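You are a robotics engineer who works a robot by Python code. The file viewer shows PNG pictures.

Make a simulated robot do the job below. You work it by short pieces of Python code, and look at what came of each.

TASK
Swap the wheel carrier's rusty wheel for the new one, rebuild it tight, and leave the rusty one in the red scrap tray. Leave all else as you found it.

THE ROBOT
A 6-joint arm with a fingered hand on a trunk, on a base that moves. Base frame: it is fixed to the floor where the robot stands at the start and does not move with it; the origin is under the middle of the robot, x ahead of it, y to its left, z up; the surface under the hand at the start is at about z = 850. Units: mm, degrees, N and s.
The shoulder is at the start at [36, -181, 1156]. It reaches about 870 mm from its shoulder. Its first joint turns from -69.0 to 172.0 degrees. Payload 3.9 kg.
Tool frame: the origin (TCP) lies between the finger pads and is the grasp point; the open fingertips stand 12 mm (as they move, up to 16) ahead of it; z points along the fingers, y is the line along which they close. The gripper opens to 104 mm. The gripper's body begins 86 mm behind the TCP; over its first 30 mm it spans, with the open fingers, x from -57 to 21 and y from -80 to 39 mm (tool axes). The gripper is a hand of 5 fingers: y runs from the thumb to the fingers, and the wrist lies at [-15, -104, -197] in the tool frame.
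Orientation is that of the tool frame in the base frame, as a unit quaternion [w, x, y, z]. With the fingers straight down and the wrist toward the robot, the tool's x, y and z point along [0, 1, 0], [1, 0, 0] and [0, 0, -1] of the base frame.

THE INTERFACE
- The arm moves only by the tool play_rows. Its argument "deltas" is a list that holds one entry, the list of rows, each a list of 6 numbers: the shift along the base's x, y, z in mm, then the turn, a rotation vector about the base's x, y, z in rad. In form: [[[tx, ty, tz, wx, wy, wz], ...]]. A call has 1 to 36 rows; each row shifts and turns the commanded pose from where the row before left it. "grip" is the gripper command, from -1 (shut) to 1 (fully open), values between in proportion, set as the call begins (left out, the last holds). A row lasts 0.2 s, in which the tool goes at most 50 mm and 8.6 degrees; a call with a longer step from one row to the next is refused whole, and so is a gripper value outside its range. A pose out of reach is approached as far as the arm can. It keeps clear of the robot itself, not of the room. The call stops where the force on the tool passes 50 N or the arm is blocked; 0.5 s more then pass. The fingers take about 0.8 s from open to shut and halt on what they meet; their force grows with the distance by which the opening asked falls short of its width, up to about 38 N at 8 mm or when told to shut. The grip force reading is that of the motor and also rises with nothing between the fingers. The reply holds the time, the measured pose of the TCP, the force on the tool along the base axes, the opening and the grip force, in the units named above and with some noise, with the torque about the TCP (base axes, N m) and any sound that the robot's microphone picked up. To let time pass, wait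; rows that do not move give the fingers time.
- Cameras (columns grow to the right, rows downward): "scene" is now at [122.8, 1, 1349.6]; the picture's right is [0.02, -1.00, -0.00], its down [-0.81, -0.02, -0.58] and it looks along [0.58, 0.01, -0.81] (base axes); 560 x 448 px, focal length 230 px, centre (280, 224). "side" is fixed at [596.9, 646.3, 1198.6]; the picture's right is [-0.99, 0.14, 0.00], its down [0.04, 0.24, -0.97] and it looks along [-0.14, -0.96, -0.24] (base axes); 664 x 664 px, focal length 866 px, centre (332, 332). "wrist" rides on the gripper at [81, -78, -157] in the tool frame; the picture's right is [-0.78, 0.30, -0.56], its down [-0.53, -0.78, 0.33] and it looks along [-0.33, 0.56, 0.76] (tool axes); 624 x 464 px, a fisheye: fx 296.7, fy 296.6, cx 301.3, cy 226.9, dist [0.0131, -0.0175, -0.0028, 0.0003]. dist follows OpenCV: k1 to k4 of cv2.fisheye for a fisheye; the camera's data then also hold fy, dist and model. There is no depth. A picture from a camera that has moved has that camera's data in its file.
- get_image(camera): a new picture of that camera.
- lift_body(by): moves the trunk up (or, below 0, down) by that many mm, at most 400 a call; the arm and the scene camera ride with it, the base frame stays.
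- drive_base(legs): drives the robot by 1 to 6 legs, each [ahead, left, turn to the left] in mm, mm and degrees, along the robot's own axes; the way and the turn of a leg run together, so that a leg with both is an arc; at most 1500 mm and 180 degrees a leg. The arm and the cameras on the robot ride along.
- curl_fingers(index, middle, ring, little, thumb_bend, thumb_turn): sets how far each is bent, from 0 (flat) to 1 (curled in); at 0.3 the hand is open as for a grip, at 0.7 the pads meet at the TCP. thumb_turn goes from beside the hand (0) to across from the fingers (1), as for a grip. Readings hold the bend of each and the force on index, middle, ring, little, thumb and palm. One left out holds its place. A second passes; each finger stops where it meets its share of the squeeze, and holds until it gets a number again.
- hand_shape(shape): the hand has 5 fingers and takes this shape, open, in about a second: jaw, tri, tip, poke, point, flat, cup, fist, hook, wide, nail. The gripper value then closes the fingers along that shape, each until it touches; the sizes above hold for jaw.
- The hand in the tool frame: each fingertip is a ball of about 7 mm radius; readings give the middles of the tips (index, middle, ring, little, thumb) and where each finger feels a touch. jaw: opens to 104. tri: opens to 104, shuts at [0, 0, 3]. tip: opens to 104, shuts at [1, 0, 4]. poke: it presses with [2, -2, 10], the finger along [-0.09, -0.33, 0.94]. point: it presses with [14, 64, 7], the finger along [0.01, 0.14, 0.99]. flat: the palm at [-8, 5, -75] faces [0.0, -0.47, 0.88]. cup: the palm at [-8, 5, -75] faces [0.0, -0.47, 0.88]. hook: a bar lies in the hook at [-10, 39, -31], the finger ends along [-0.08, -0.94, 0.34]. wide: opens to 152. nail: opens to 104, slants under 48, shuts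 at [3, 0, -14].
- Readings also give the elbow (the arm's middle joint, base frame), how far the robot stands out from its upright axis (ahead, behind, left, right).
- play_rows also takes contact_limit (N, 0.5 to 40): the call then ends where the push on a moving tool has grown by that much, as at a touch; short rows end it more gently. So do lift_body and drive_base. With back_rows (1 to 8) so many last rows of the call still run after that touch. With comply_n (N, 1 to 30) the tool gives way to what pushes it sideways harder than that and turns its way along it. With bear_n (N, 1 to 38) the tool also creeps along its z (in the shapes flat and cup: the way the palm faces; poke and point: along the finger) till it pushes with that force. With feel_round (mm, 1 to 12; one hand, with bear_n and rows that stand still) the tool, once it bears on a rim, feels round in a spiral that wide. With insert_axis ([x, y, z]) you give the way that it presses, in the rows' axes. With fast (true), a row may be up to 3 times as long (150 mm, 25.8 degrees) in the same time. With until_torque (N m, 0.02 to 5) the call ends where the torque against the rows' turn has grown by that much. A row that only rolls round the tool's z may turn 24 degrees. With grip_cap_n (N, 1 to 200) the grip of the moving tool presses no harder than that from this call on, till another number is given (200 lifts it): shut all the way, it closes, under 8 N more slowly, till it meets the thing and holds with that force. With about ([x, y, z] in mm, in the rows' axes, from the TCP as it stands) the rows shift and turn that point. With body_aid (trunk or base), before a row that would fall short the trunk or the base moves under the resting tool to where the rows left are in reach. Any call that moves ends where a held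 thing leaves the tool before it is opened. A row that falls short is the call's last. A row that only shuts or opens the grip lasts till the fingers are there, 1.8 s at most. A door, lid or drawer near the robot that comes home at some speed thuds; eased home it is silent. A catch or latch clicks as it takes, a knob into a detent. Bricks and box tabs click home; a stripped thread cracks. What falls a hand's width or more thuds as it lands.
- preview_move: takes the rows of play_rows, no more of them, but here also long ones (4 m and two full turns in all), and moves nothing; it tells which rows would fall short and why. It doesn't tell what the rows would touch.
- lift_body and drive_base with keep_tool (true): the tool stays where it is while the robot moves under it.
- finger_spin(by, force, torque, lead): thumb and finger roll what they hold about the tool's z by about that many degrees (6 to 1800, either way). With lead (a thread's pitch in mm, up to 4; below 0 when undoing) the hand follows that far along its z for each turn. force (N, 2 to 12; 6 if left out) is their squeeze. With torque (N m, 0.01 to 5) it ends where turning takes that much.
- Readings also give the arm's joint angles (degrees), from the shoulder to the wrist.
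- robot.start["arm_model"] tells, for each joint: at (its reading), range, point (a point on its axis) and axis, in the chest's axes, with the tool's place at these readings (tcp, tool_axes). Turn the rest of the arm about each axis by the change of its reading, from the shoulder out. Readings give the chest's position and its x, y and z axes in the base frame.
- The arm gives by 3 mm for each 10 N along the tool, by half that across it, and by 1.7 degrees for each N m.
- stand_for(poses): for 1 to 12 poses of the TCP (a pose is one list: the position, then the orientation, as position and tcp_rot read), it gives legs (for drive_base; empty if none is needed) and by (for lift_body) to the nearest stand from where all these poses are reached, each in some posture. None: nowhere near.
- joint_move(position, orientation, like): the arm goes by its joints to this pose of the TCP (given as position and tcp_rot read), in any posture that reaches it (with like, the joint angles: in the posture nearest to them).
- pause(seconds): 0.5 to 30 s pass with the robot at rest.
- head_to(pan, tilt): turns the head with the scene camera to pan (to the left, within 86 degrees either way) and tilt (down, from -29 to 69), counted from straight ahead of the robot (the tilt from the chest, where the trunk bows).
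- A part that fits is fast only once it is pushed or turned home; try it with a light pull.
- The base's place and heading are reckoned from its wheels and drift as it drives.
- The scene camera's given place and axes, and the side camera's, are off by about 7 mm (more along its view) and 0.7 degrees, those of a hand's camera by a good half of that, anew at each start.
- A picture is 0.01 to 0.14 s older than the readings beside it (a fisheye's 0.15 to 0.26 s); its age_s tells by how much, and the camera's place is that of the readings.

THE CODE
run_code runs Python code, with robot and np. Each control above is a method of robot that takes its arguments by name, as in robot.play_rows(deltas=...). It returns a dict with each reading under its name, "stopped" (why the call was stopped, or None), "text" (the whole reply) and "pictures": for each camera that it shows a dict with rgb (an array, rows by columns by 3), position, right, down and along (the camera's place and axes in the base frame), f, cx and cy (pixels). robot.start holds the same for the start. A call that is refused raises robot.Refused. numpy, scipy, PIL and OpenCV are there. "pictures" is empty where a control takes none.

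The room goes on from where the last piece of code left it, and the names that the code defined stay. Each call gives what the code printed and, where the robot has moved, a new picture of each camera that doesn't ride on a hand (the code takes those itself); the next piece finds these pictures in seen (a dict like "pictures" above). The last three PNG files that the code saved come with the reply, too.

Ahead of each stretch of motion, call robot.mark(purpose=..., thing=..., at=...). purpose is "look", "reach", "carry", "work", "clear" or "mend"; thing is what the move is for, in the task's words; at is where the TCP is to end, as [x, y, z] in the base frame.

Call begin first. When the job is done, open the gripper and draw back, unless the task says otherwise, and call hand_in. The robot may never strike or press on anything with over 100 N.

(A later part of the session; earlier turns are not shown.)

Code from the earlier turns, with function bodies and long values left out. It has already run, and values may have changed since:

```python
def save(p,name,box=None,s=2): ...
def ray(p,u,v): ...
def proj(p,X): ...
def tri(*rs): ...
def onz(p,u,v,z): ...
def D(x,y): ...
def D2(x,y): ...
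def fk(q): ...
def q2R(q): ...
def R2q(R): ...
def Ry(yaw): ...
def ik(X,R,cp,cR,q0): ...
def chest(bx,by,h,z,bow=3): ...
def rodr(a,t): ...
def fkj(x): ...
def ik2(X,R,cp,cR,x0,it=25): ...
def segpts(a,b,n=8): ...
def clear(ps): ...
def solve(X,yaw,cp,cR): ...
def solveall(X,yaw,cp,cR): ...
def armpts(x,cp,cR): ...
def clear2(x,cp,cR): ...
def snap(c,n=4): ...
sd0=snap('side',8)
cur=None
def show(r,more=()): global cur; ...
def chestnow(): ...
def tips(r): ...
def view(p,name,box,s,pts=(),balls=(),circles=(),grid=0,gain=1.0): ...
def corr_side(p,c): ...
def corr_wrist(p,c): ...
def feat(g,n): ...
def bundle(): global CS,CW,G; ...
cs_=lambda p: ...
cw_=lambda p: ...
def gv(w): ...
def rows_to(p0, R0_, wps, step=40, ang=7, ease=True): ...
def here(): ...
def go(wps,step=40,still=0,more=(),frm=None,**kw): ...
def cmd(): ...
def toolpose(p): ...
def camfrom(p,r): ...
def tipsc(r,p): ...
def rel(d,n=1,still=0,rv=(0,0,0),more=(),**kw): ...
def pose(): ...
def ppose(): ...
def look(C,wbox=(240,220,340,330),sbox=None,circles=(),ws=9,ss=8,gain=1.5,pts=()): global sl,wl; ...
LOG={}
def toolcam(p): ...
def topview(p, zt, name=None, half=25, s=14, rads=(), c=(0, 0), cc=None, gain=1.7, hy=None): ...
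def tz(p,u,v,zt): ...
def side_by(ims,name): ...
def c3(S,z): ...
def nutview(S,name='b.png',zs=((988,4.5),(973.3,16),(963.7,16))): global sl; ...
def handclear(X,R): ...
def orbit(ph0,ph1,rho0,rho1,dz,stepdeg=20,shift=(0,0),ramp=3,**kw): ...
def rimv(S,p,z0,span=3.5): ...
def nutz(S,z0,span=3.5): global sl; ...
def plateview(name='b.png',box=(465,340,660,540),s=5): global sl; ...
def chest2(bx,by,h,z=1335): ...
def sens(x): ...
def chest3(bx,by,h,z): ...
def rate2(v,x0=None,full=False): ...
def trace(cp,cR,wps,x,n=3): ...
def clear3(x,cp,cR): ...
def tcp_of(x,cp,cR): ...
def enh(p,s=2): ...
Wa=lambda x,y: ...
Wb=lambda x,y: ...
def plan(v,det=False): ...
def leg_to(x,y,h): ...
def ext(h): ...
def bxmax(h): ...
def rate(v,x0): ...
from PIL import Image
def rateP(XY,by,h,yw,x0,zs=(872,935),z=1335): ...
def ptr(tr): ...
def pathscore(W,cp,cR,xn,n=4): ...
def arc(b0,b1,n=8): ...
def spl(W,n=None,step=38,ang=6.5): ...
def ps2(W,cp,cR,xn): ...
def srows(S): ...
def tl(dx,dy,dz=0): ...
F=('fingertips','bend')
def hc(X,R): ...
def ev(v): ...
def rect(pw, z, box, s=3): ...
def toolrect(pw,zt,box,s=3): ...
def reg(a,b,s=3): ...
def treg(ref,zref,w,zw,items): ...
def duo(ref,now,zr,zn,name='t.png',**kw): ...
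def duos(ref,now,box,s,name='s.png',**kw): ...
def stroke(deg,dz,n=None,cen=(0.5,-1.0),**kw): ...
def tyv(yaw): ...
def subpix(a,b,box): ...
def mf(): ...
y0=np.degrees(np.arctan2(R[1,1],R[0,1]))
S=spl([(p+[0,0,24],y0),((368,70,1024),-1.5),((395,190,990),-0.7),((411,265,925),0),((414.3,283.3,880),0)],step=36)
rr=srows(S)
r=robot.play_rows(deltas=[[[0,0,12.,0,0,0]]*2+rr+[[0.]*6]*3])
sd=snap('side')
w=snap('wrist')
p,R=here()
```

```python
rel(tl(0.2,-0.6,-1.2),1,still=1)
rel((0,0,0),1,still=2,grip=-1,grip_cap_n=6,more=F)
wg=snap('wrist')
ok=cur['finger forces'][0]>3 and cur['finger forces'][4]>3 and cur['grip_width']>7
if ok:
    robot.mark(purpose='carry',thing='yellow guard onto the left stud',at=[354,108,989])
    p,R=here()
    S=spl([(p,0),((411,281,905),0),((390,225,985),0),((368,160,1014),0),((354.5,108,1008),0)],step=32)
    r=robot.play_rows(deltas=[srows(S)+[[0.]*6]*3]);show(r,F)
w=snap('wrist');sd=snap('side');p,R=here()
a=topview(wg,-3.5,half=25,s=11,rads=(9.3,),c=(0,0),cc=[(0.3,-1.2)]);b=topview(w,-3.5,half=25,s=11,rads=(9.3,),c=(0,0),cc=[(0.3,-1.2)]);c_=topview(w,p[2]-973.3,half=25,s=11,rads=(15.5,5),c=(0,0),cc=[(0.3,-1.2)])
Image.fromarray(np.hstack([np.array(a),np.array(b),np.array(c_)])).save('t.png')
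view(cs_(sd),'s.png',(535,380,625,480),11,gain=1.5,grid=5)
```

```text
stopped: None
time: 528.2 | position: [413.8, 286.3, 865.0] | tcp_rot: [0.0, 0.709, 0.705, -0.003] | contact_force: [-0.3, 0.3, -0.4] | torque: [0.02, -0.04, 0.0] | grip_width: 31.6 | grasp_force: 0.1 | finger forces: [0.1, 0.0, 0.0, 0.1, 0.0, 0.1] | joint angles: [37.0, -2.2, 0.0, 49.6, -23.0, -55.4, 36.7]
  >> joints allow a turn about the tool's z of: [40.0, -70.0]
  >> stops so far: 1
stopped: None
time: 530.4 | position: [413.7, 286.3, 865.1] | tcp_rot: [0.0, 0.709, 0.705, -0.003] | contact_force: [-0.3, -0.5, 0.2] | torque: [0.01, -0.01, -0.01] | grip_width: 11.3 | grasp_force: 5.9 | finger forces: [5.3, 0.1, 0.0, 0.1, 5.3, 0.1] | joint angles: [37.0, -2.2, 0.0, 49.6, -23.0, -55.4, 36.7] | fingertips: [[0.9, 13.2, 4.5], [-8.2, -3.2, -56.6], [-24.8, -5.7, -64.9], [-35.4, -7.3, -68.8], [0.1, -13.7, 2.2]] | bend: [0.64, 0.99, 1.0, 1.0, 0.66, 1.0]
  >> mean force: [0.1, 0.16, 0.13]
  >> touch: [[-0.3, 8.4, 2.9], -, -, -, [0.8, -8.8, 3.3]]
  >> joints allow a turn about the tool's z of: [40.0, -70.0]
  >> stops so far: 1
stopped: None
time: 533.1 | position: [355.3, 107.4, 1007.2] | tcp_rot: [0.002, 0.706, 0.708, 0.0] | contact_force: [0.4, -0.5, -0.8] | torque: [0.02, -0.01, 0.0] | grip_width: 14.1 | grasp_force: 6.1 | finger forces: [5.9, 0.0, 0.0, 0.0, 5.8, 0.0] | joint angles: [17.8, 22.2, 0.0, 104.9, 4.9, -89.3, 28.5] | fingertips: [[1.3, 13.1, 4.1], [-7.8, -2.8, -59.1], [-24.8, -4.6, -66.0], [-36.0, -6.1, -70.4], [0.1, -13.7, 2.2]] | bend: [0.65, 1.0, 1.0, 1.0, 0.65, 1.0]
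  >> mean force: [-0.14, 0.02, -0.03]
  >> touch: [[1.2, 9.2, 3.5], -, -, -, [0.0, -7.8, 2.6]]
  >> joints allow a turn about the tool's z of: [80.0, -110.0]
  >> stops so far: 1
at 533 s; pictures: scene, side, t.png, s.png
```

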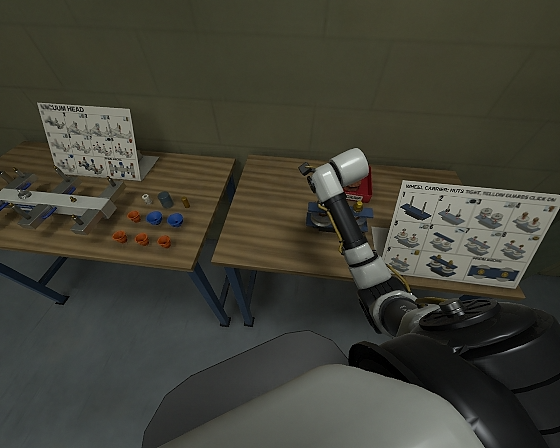

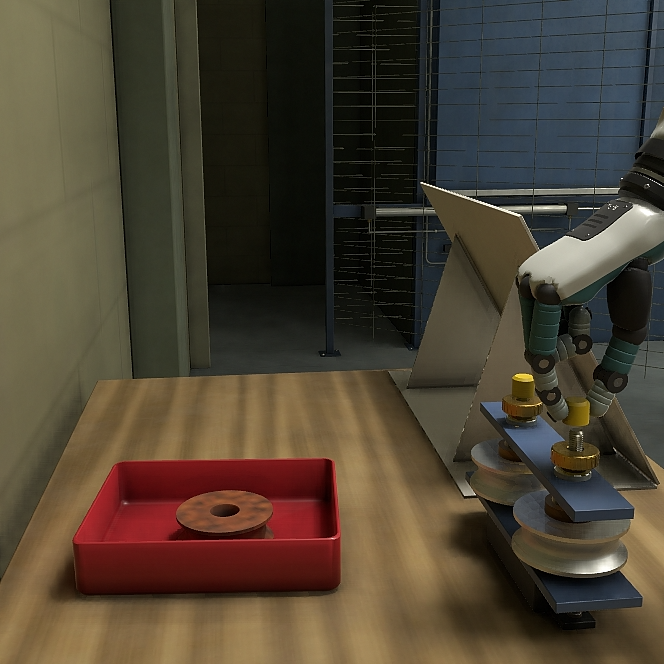

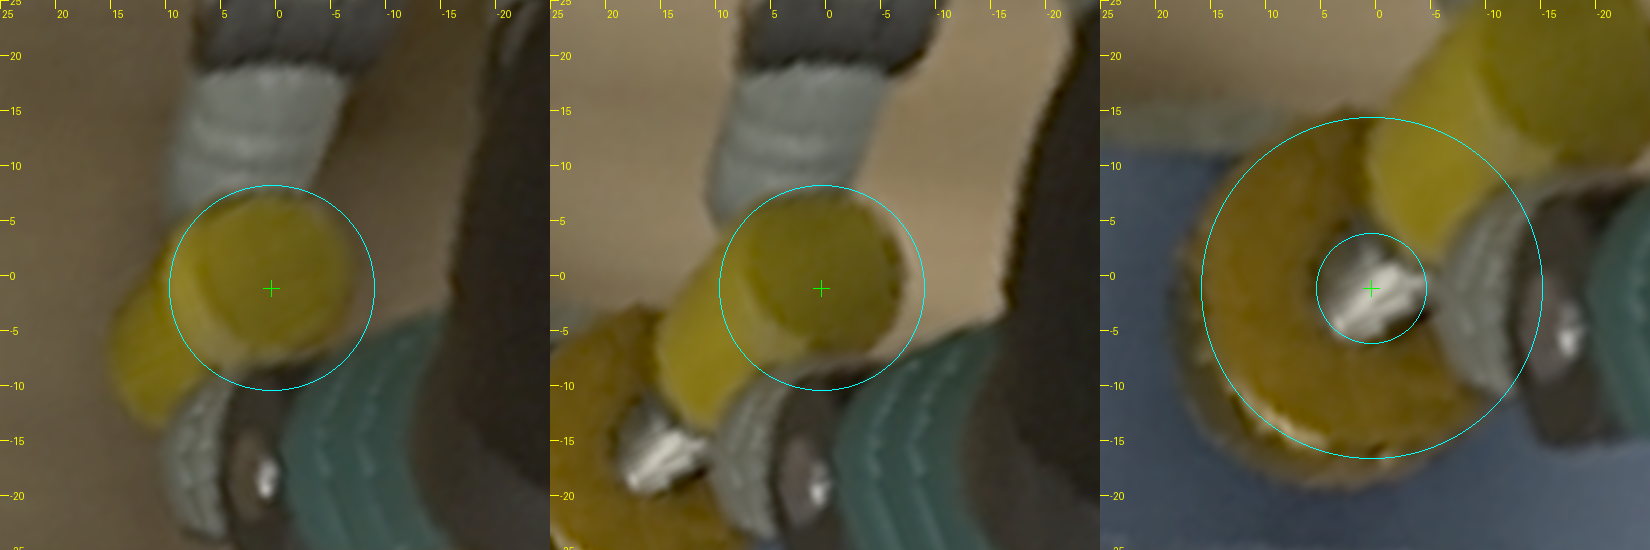

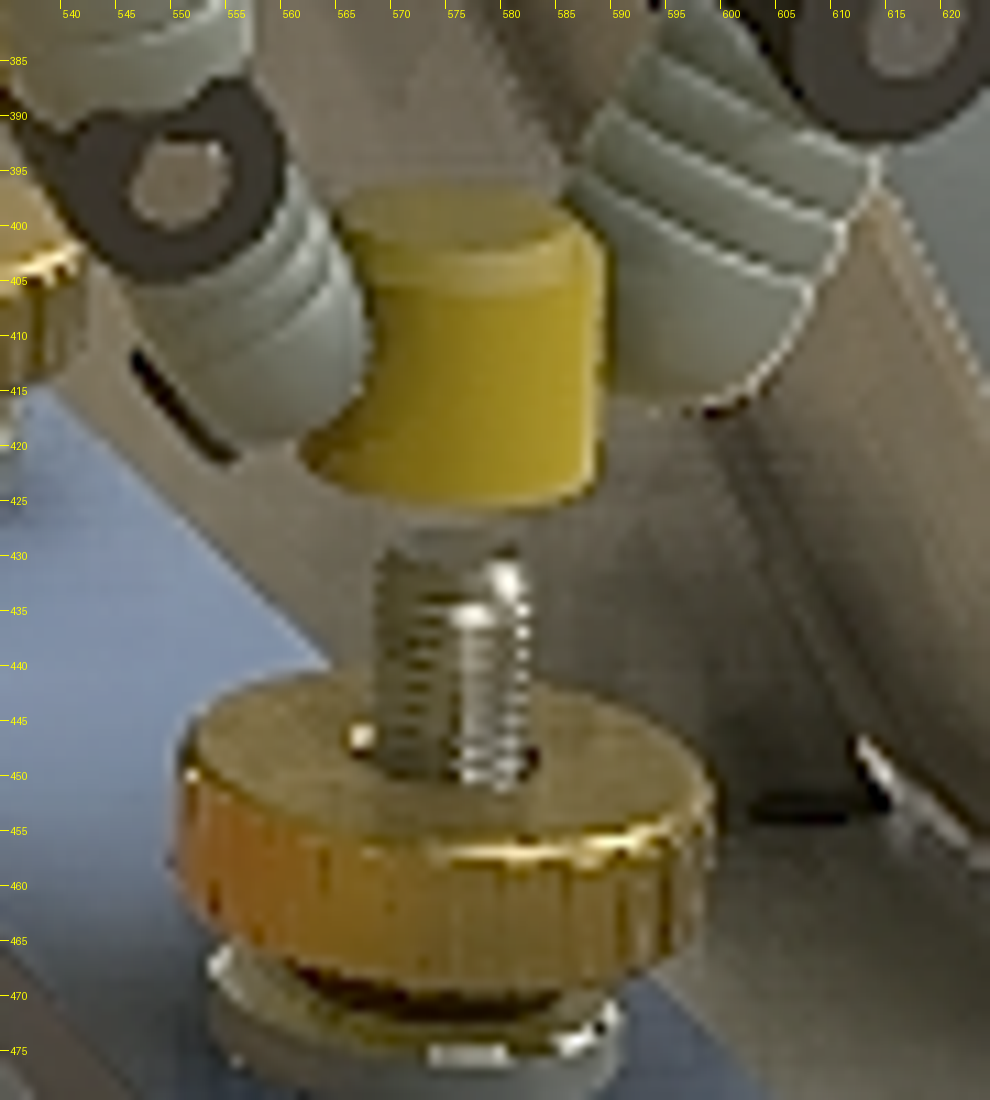

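```python
robot.mark(purpose='work',thing='yellow guard: press onto the left stud till it clicks',at=[354,107,990])
rows=[[-0.35,0.0,-2.,0,0,0]]*2+[[0,0,-1.55,0,0,0]]*12
r=robot.play_rows(deltas=[rows],contact_limit=10,grip=-1,grip_cap_n=11);show(r,F)
sd1=snap('side')
if 'snap' in r['text'] or 'click' in r['text']:
    fz=max(0,r['contact_force'][2])
    rel((-0.3,0,min(7.5,(fz+1.5)/1.4)),4,still=2,grip=-1,grip_cap_n=7)
sd=snap('side')
Image.fromarray(np.hstack([np.array(view(cs_(x),None,(540,395,615,485),7,gain=1.5,grid=5)) for x in (sd0,sd1,sd)])).save('s.png')
```

```text
stopped: None
time: 536.5 | position: [353.3, 108.3, 988.7] | tcp_rot: [0.002, 0.706, 0.708, 0.004] | contact_force: [-0.9, 2.8, 8.9] | torque: [0.02, 0.0, -0.02] | grip_width: 13.0 | grasp_force: 10.9 | finger forces: [11.6, 0.0, 0.0, 0.0, 12.4, 0.0] | joint angles: [15.9, 22.0, 0.0, 103.5, 4.5, -85.8, 28.9] | fingertips: [[1.0, 11.3, 3.4], [-7.8, -2.8, -59.1], [-24.8, -4.6, -66.0], [-36.0, -6.1, -70.4], [1.3, -14.3, 4.0]] | bend: [0.66, 1.0, 1.0, 1.0, 0.65, 1.0]
  >> touch: [[0.6, 8.2, 2.9], -, -, -, [0.8, -9.1, 3.2]]
  >> joints allow a turn about the tool's z of: [80.0, -120.0]
  >> heard: snap
  >> stops so far: 1
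stopped: None
time: 537.8 | position: [353.0, 107.9, 990.5] | tcp_rot: [0.001, 0.706, 0.708, 0.0] | contact_force: [1.8, 3.0, 1.1] | torque: [0.03, -0.04, -0.01] | grip_width: 13.3 | grasp_force: 6.9 | finger forces: [7.8, 0.1, 0.0, 0.0, 6.1, 0.0] | joint angles: [16.0, 22.0, 0.0, 104.0, 4.6, -86.8, 28.9]
  >> mean force: [1.16, 2.46, 0.81]
  >> touch: [[0.4, 8.5, 4.0], -, -, -, [-0.3, -7.8, 3.4]]
  >> joints allow a turn about the tool's z of: [80.0, -120.0]
  >> stops so far: 1
at 538 s; pictures: scene, side, s.png
```

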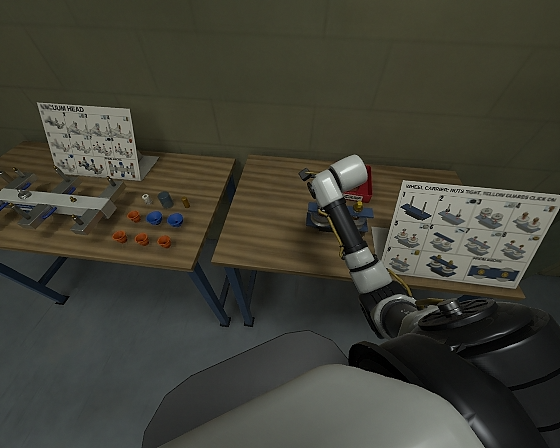

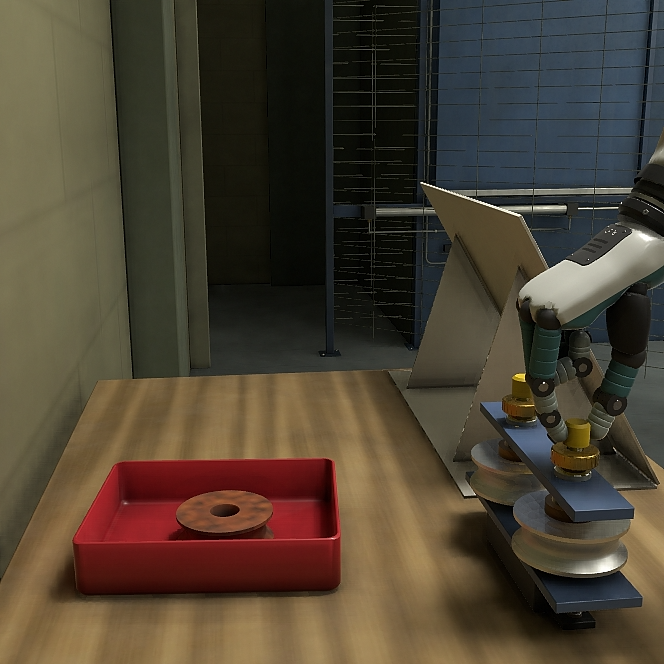

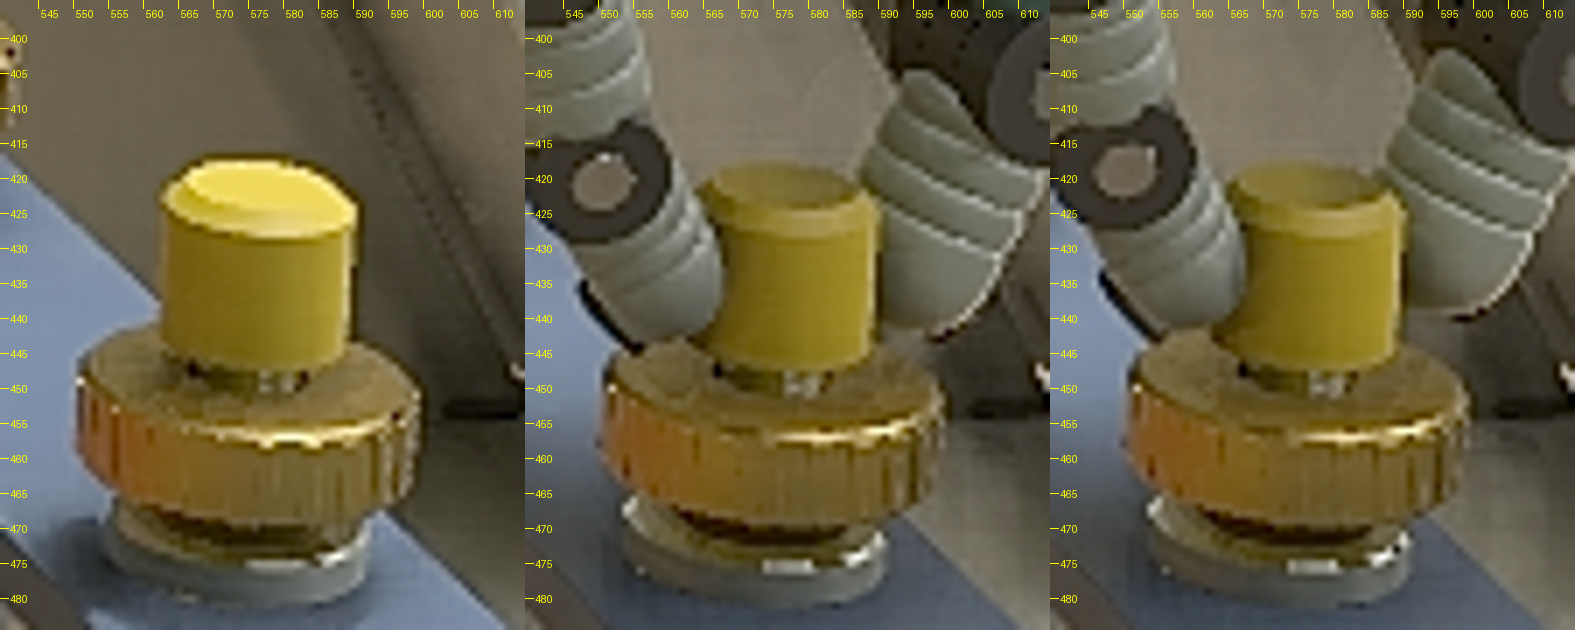

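```python
rel((0.3,0.7,2.2),2,still=2)
sd=snap('side')
duos(sd0,sd,(540,395,615,485),9)
```

```text
stopped: None
time: 538.7 | position: [353.1, 108.8, 991.9] | tcp_rot: [0.001, 0.706, 0.708, -0.001] | contact_force: [0.1, 1.2, -2.4] | torque: [-0.01, 0.01, -0.05] | grip_width: 13.1 | grasp_force: 7.1 | finger forces: [6.3, 0.1, 0.0, 0.1, 6.1, 0.1] | joint angles: [16.3, 21.8, 0.0, 104.0, 4.5, -87.1, 28.8]
  >> mean force: [0.42, 1.78, -2.64]
  >> touch: [[0.1, 7.5, 4.0], -, -, -, [0.2, -7.6, 3.2]]
  >> joints allow a turn about the tool's z of: [80.0, -120.0]
  >> stops so far: 1
at 539 s; pictures: scene, side, s.png
```

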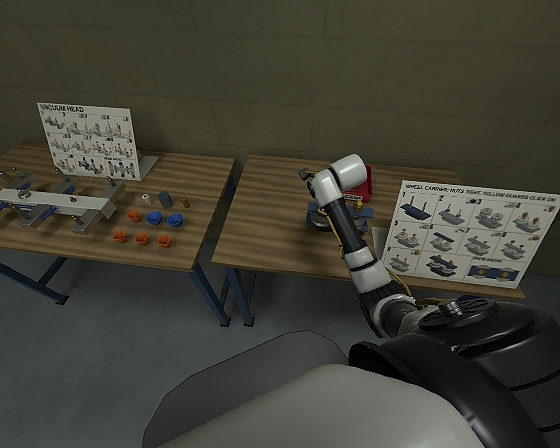

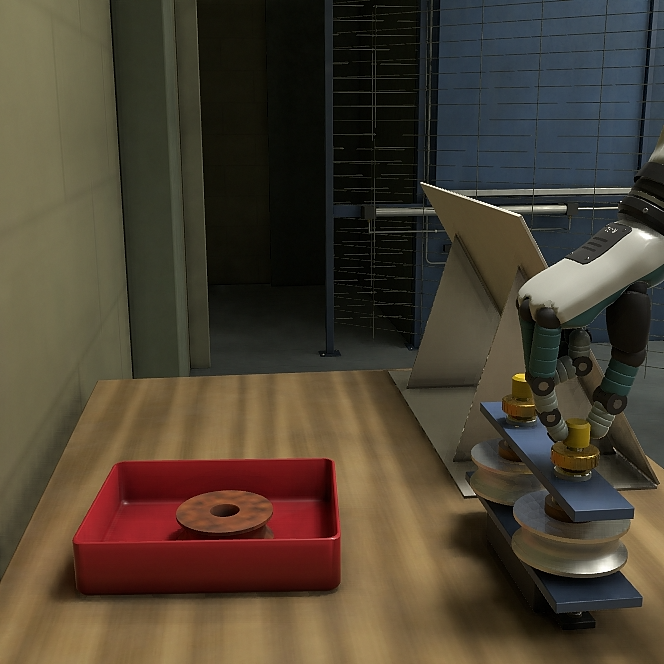

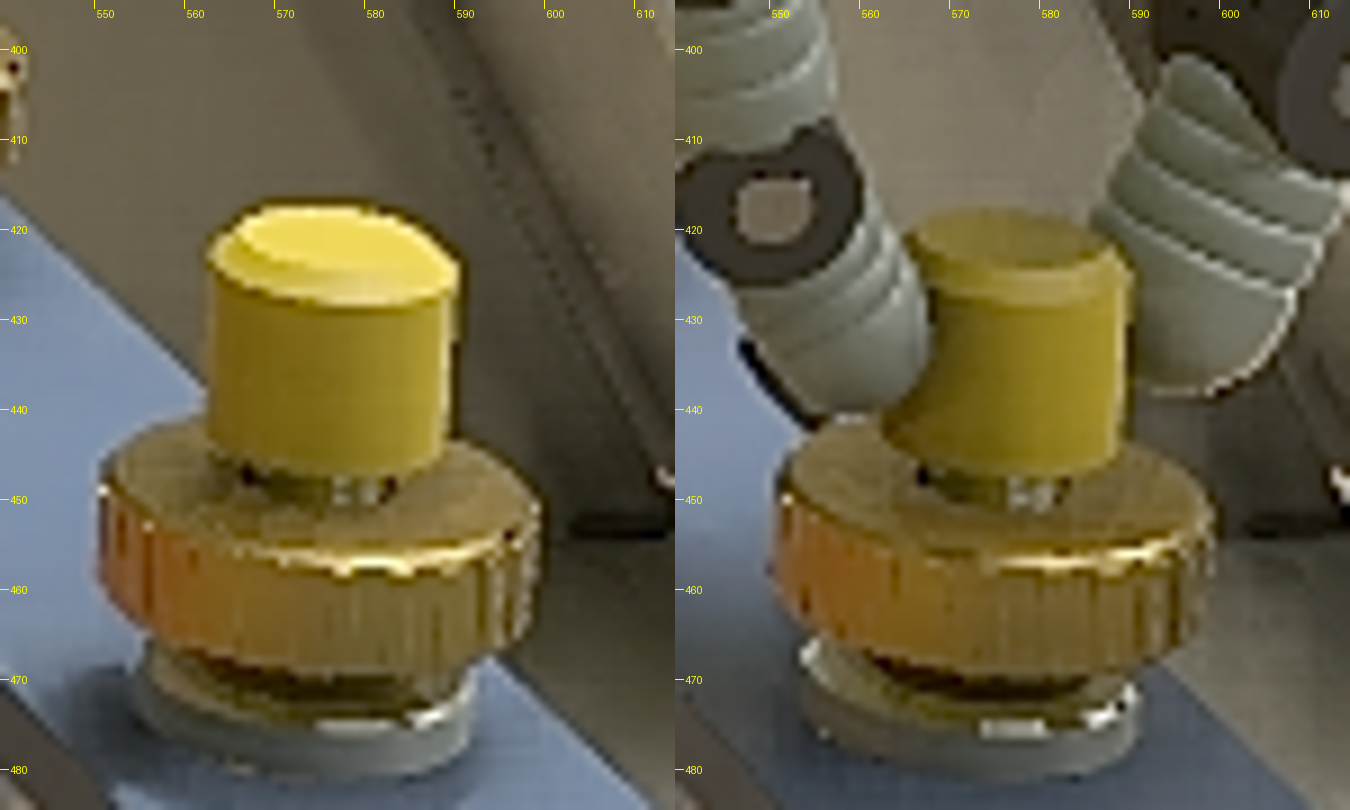

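```python
robot.mark(purpose='clear',thing='rebuilt wheel carrier',at=[310,260,1080])
rel((0,0,-0.8),1,still=1,grip=1.0)
p,R=here()
S=spl([(p,0),(p+[0,3,35],0),((335,175,1068),0),((310,260,1080),0)],step=34)
r=robot.play_rows(deltas=[srows(S)+[[0.]*6]*2],grip=1.0);show(r,F)
sdF=snap('side',6);scF=snap('scene',4);wF=snap('wrist')
Image.fromarray(np.hstack([sd0['rgb'],sdF['rgb']])).save('s.png')
duos(sd0,sdF,(455,360,660,640),3.8,'s2.png')
Image.fromarray(scF['rgb']).crop((0,80,560,330)).resize((1680,750),Image.LANCZOS).save('sc.png')
```

```text
stopped: None
time: 544.1 | position: [354.0, 107.9, 992.5] | tcp_rot: [0.0, 0.706, 0.708, 0.0] | contact_force: [-0.3, -0.4, 0.1] | torque: [0.0, 0.0, -0.02] | grip_width: 97.6 | grasp_force: 0.1 | finger forces: [0.0, 0.0, 0.0, 0.0, 0.0, 0.0] | joint angles: [16.5, 21.7, 0.0, 103.9, 4.4, -87.1, 28.7]
  >> joints allow a turn about the tool's z of: [80.0, -120.0]
  >> stops so far: 1
stopped: None
time: 546.1 | position: [308.3, 258.3, 1079.4] | tcp_rot: [0.001, 0.706, 0.708, -0.001] | contact_force: [-0.3, 0.7, -0.5] | torque: [-0.01, 0.02, 0.0] | grip_width: 97.6 | grasp_force: 0.1 | finger forces: [0.1, 0.0, 0.1, 0.1, 0.0, 0.0] | joint angles: [32.0, -9.4, 0.0, 103.0, -26.1, -99.8, 17.4] | fingertips: [[-0.6, 58.4, 1.9], [-8.5, -4.3, -48.0], [-25.2, -6.3, -55.6], [-37.6, -8.8, -61.9], [0.1, -59.0, 1.3]] | bend: [0.3, 0.93, 0.95, 0.96, 0.35, 0.97]
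  >> mean force: [0.66, -0.12, -0.59]
  >> joints allow a turn about the tool's z of: [60.0, -100.0]
  >> stops so far: 1
at 550 s; pictures: scene, side, s.png, s2.png, sc.png
```

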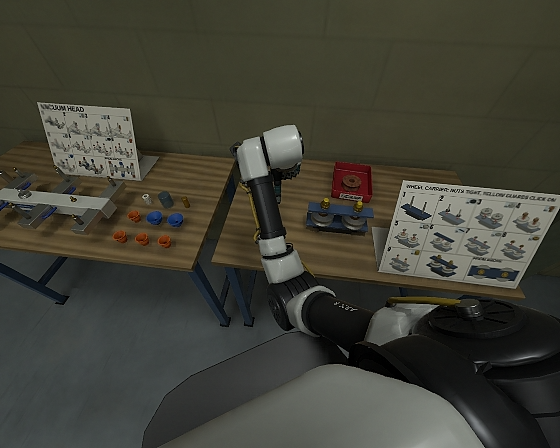

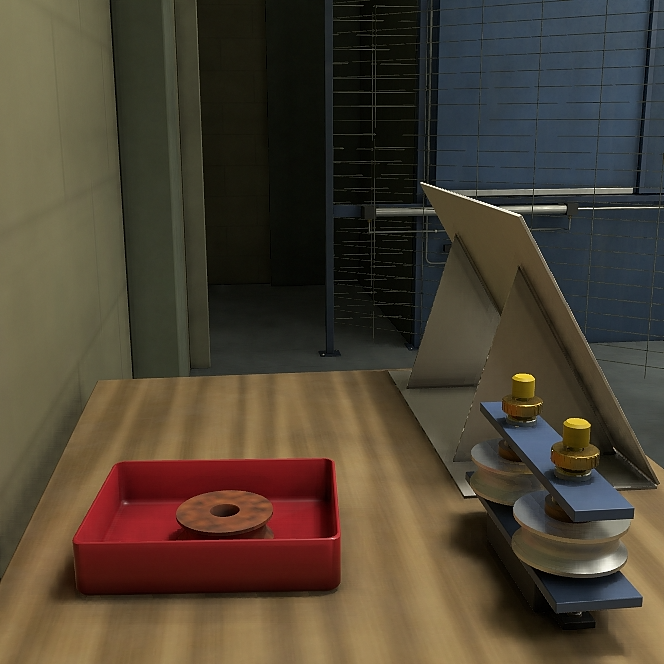

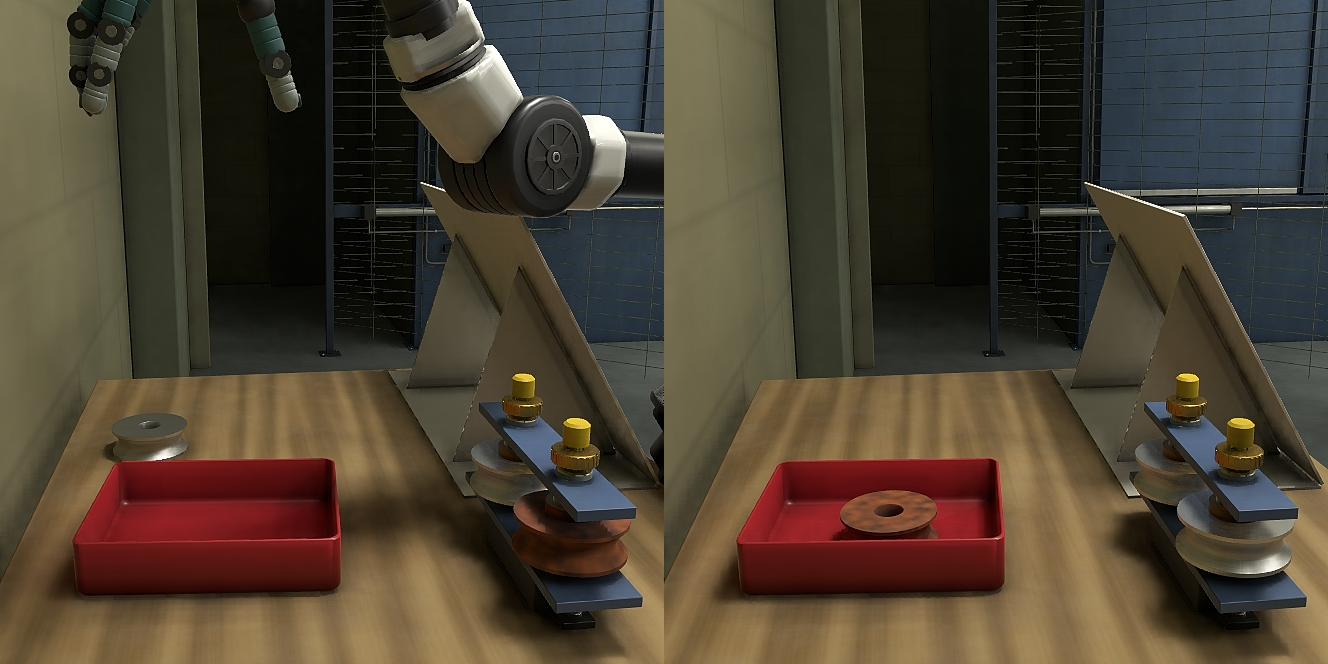

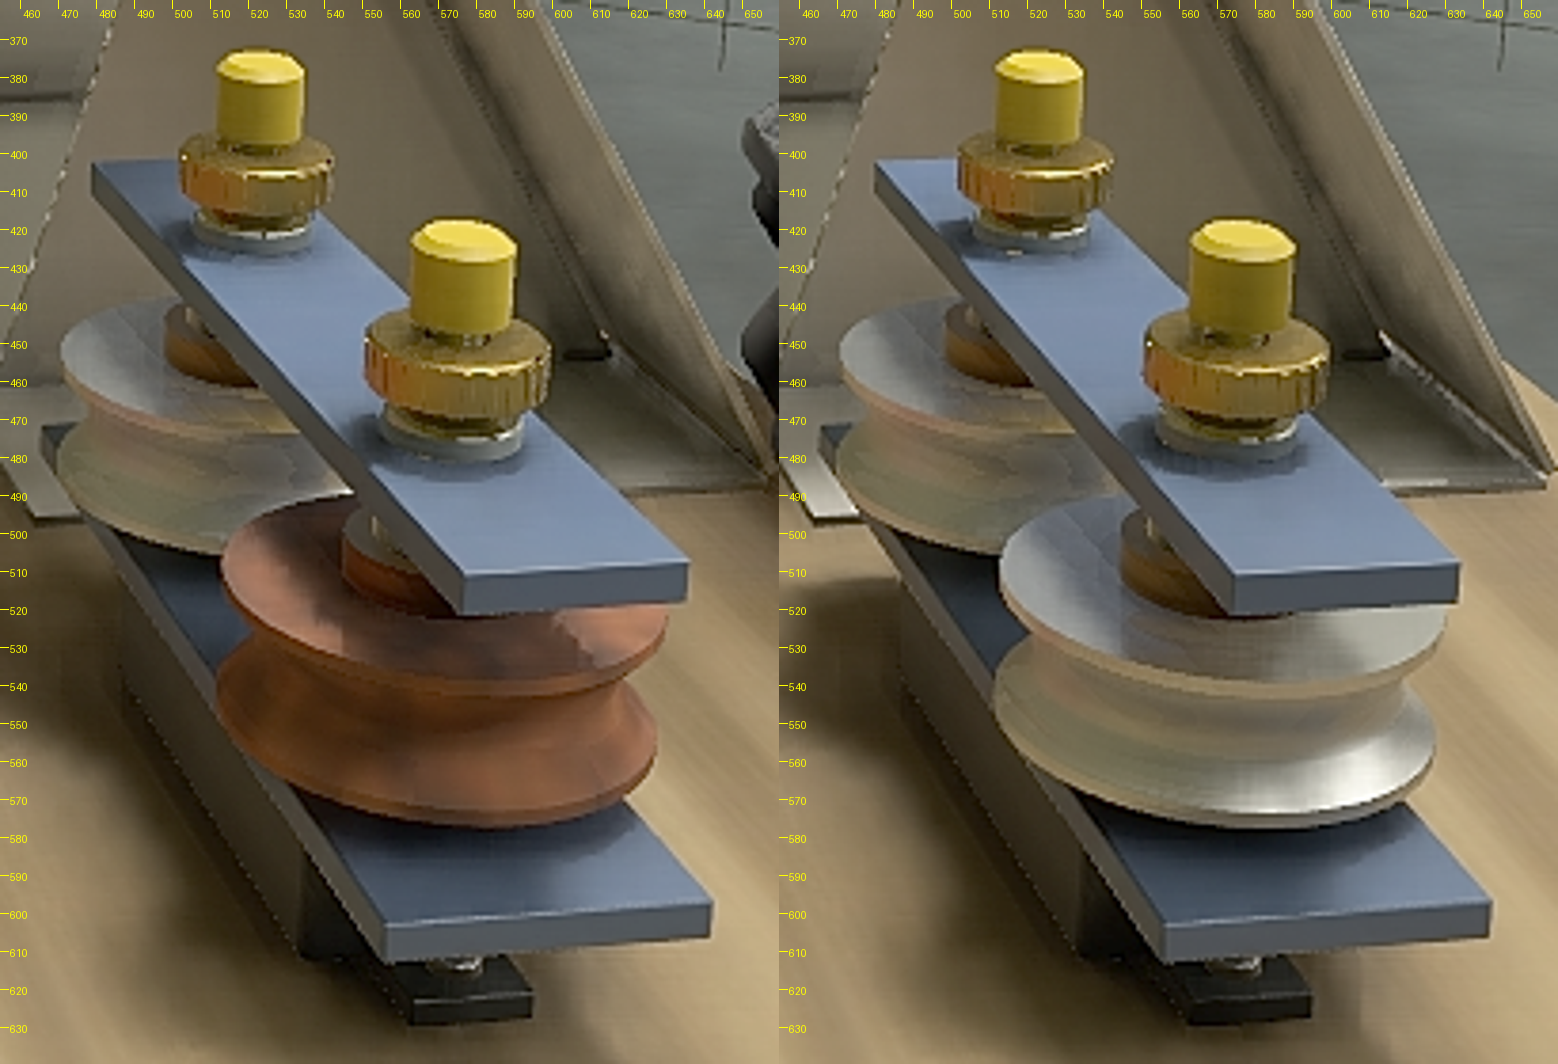

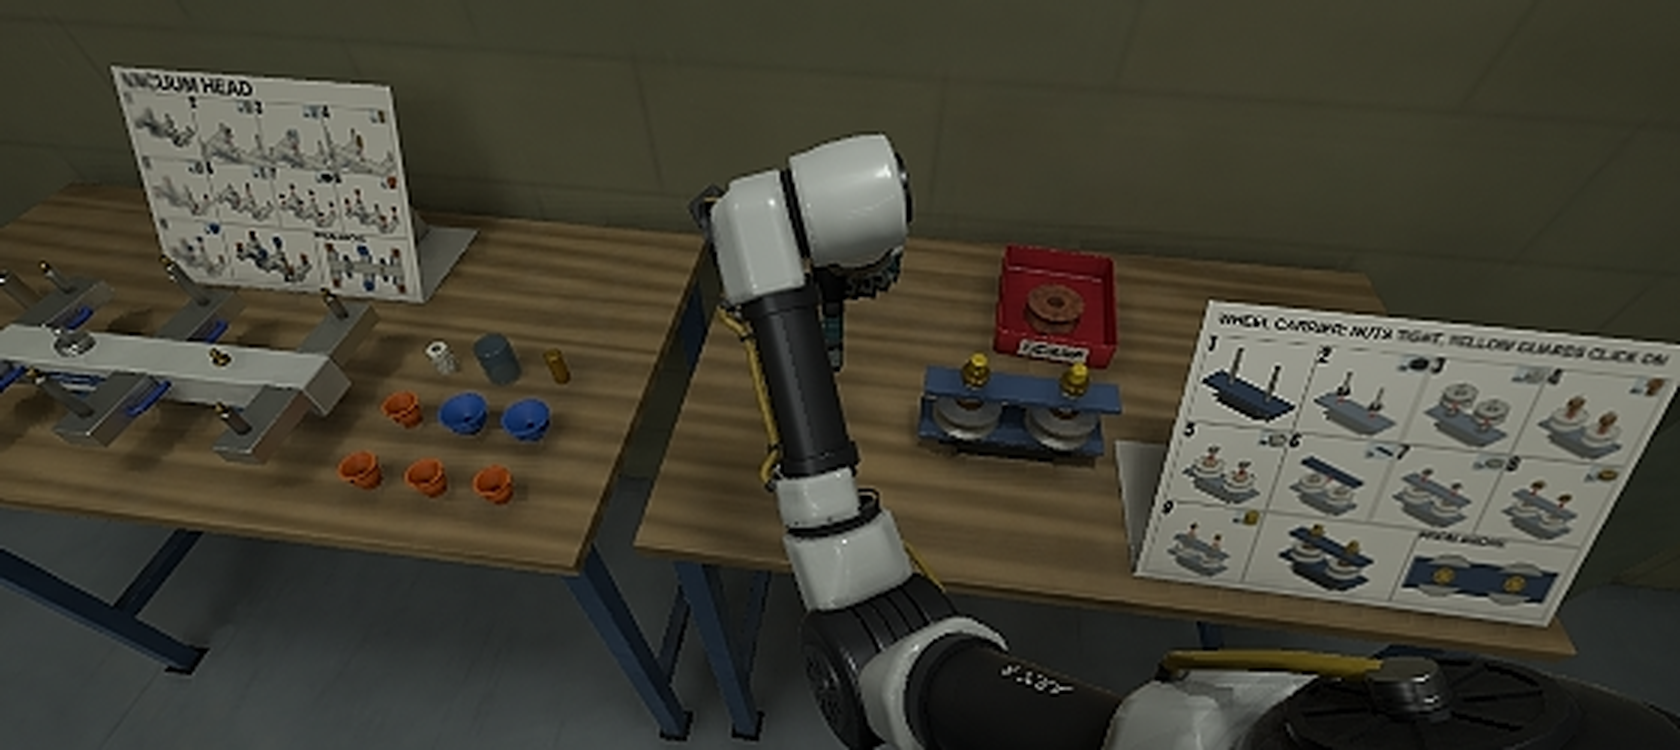

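Request:
hand_in()

```text
Handed in.
```

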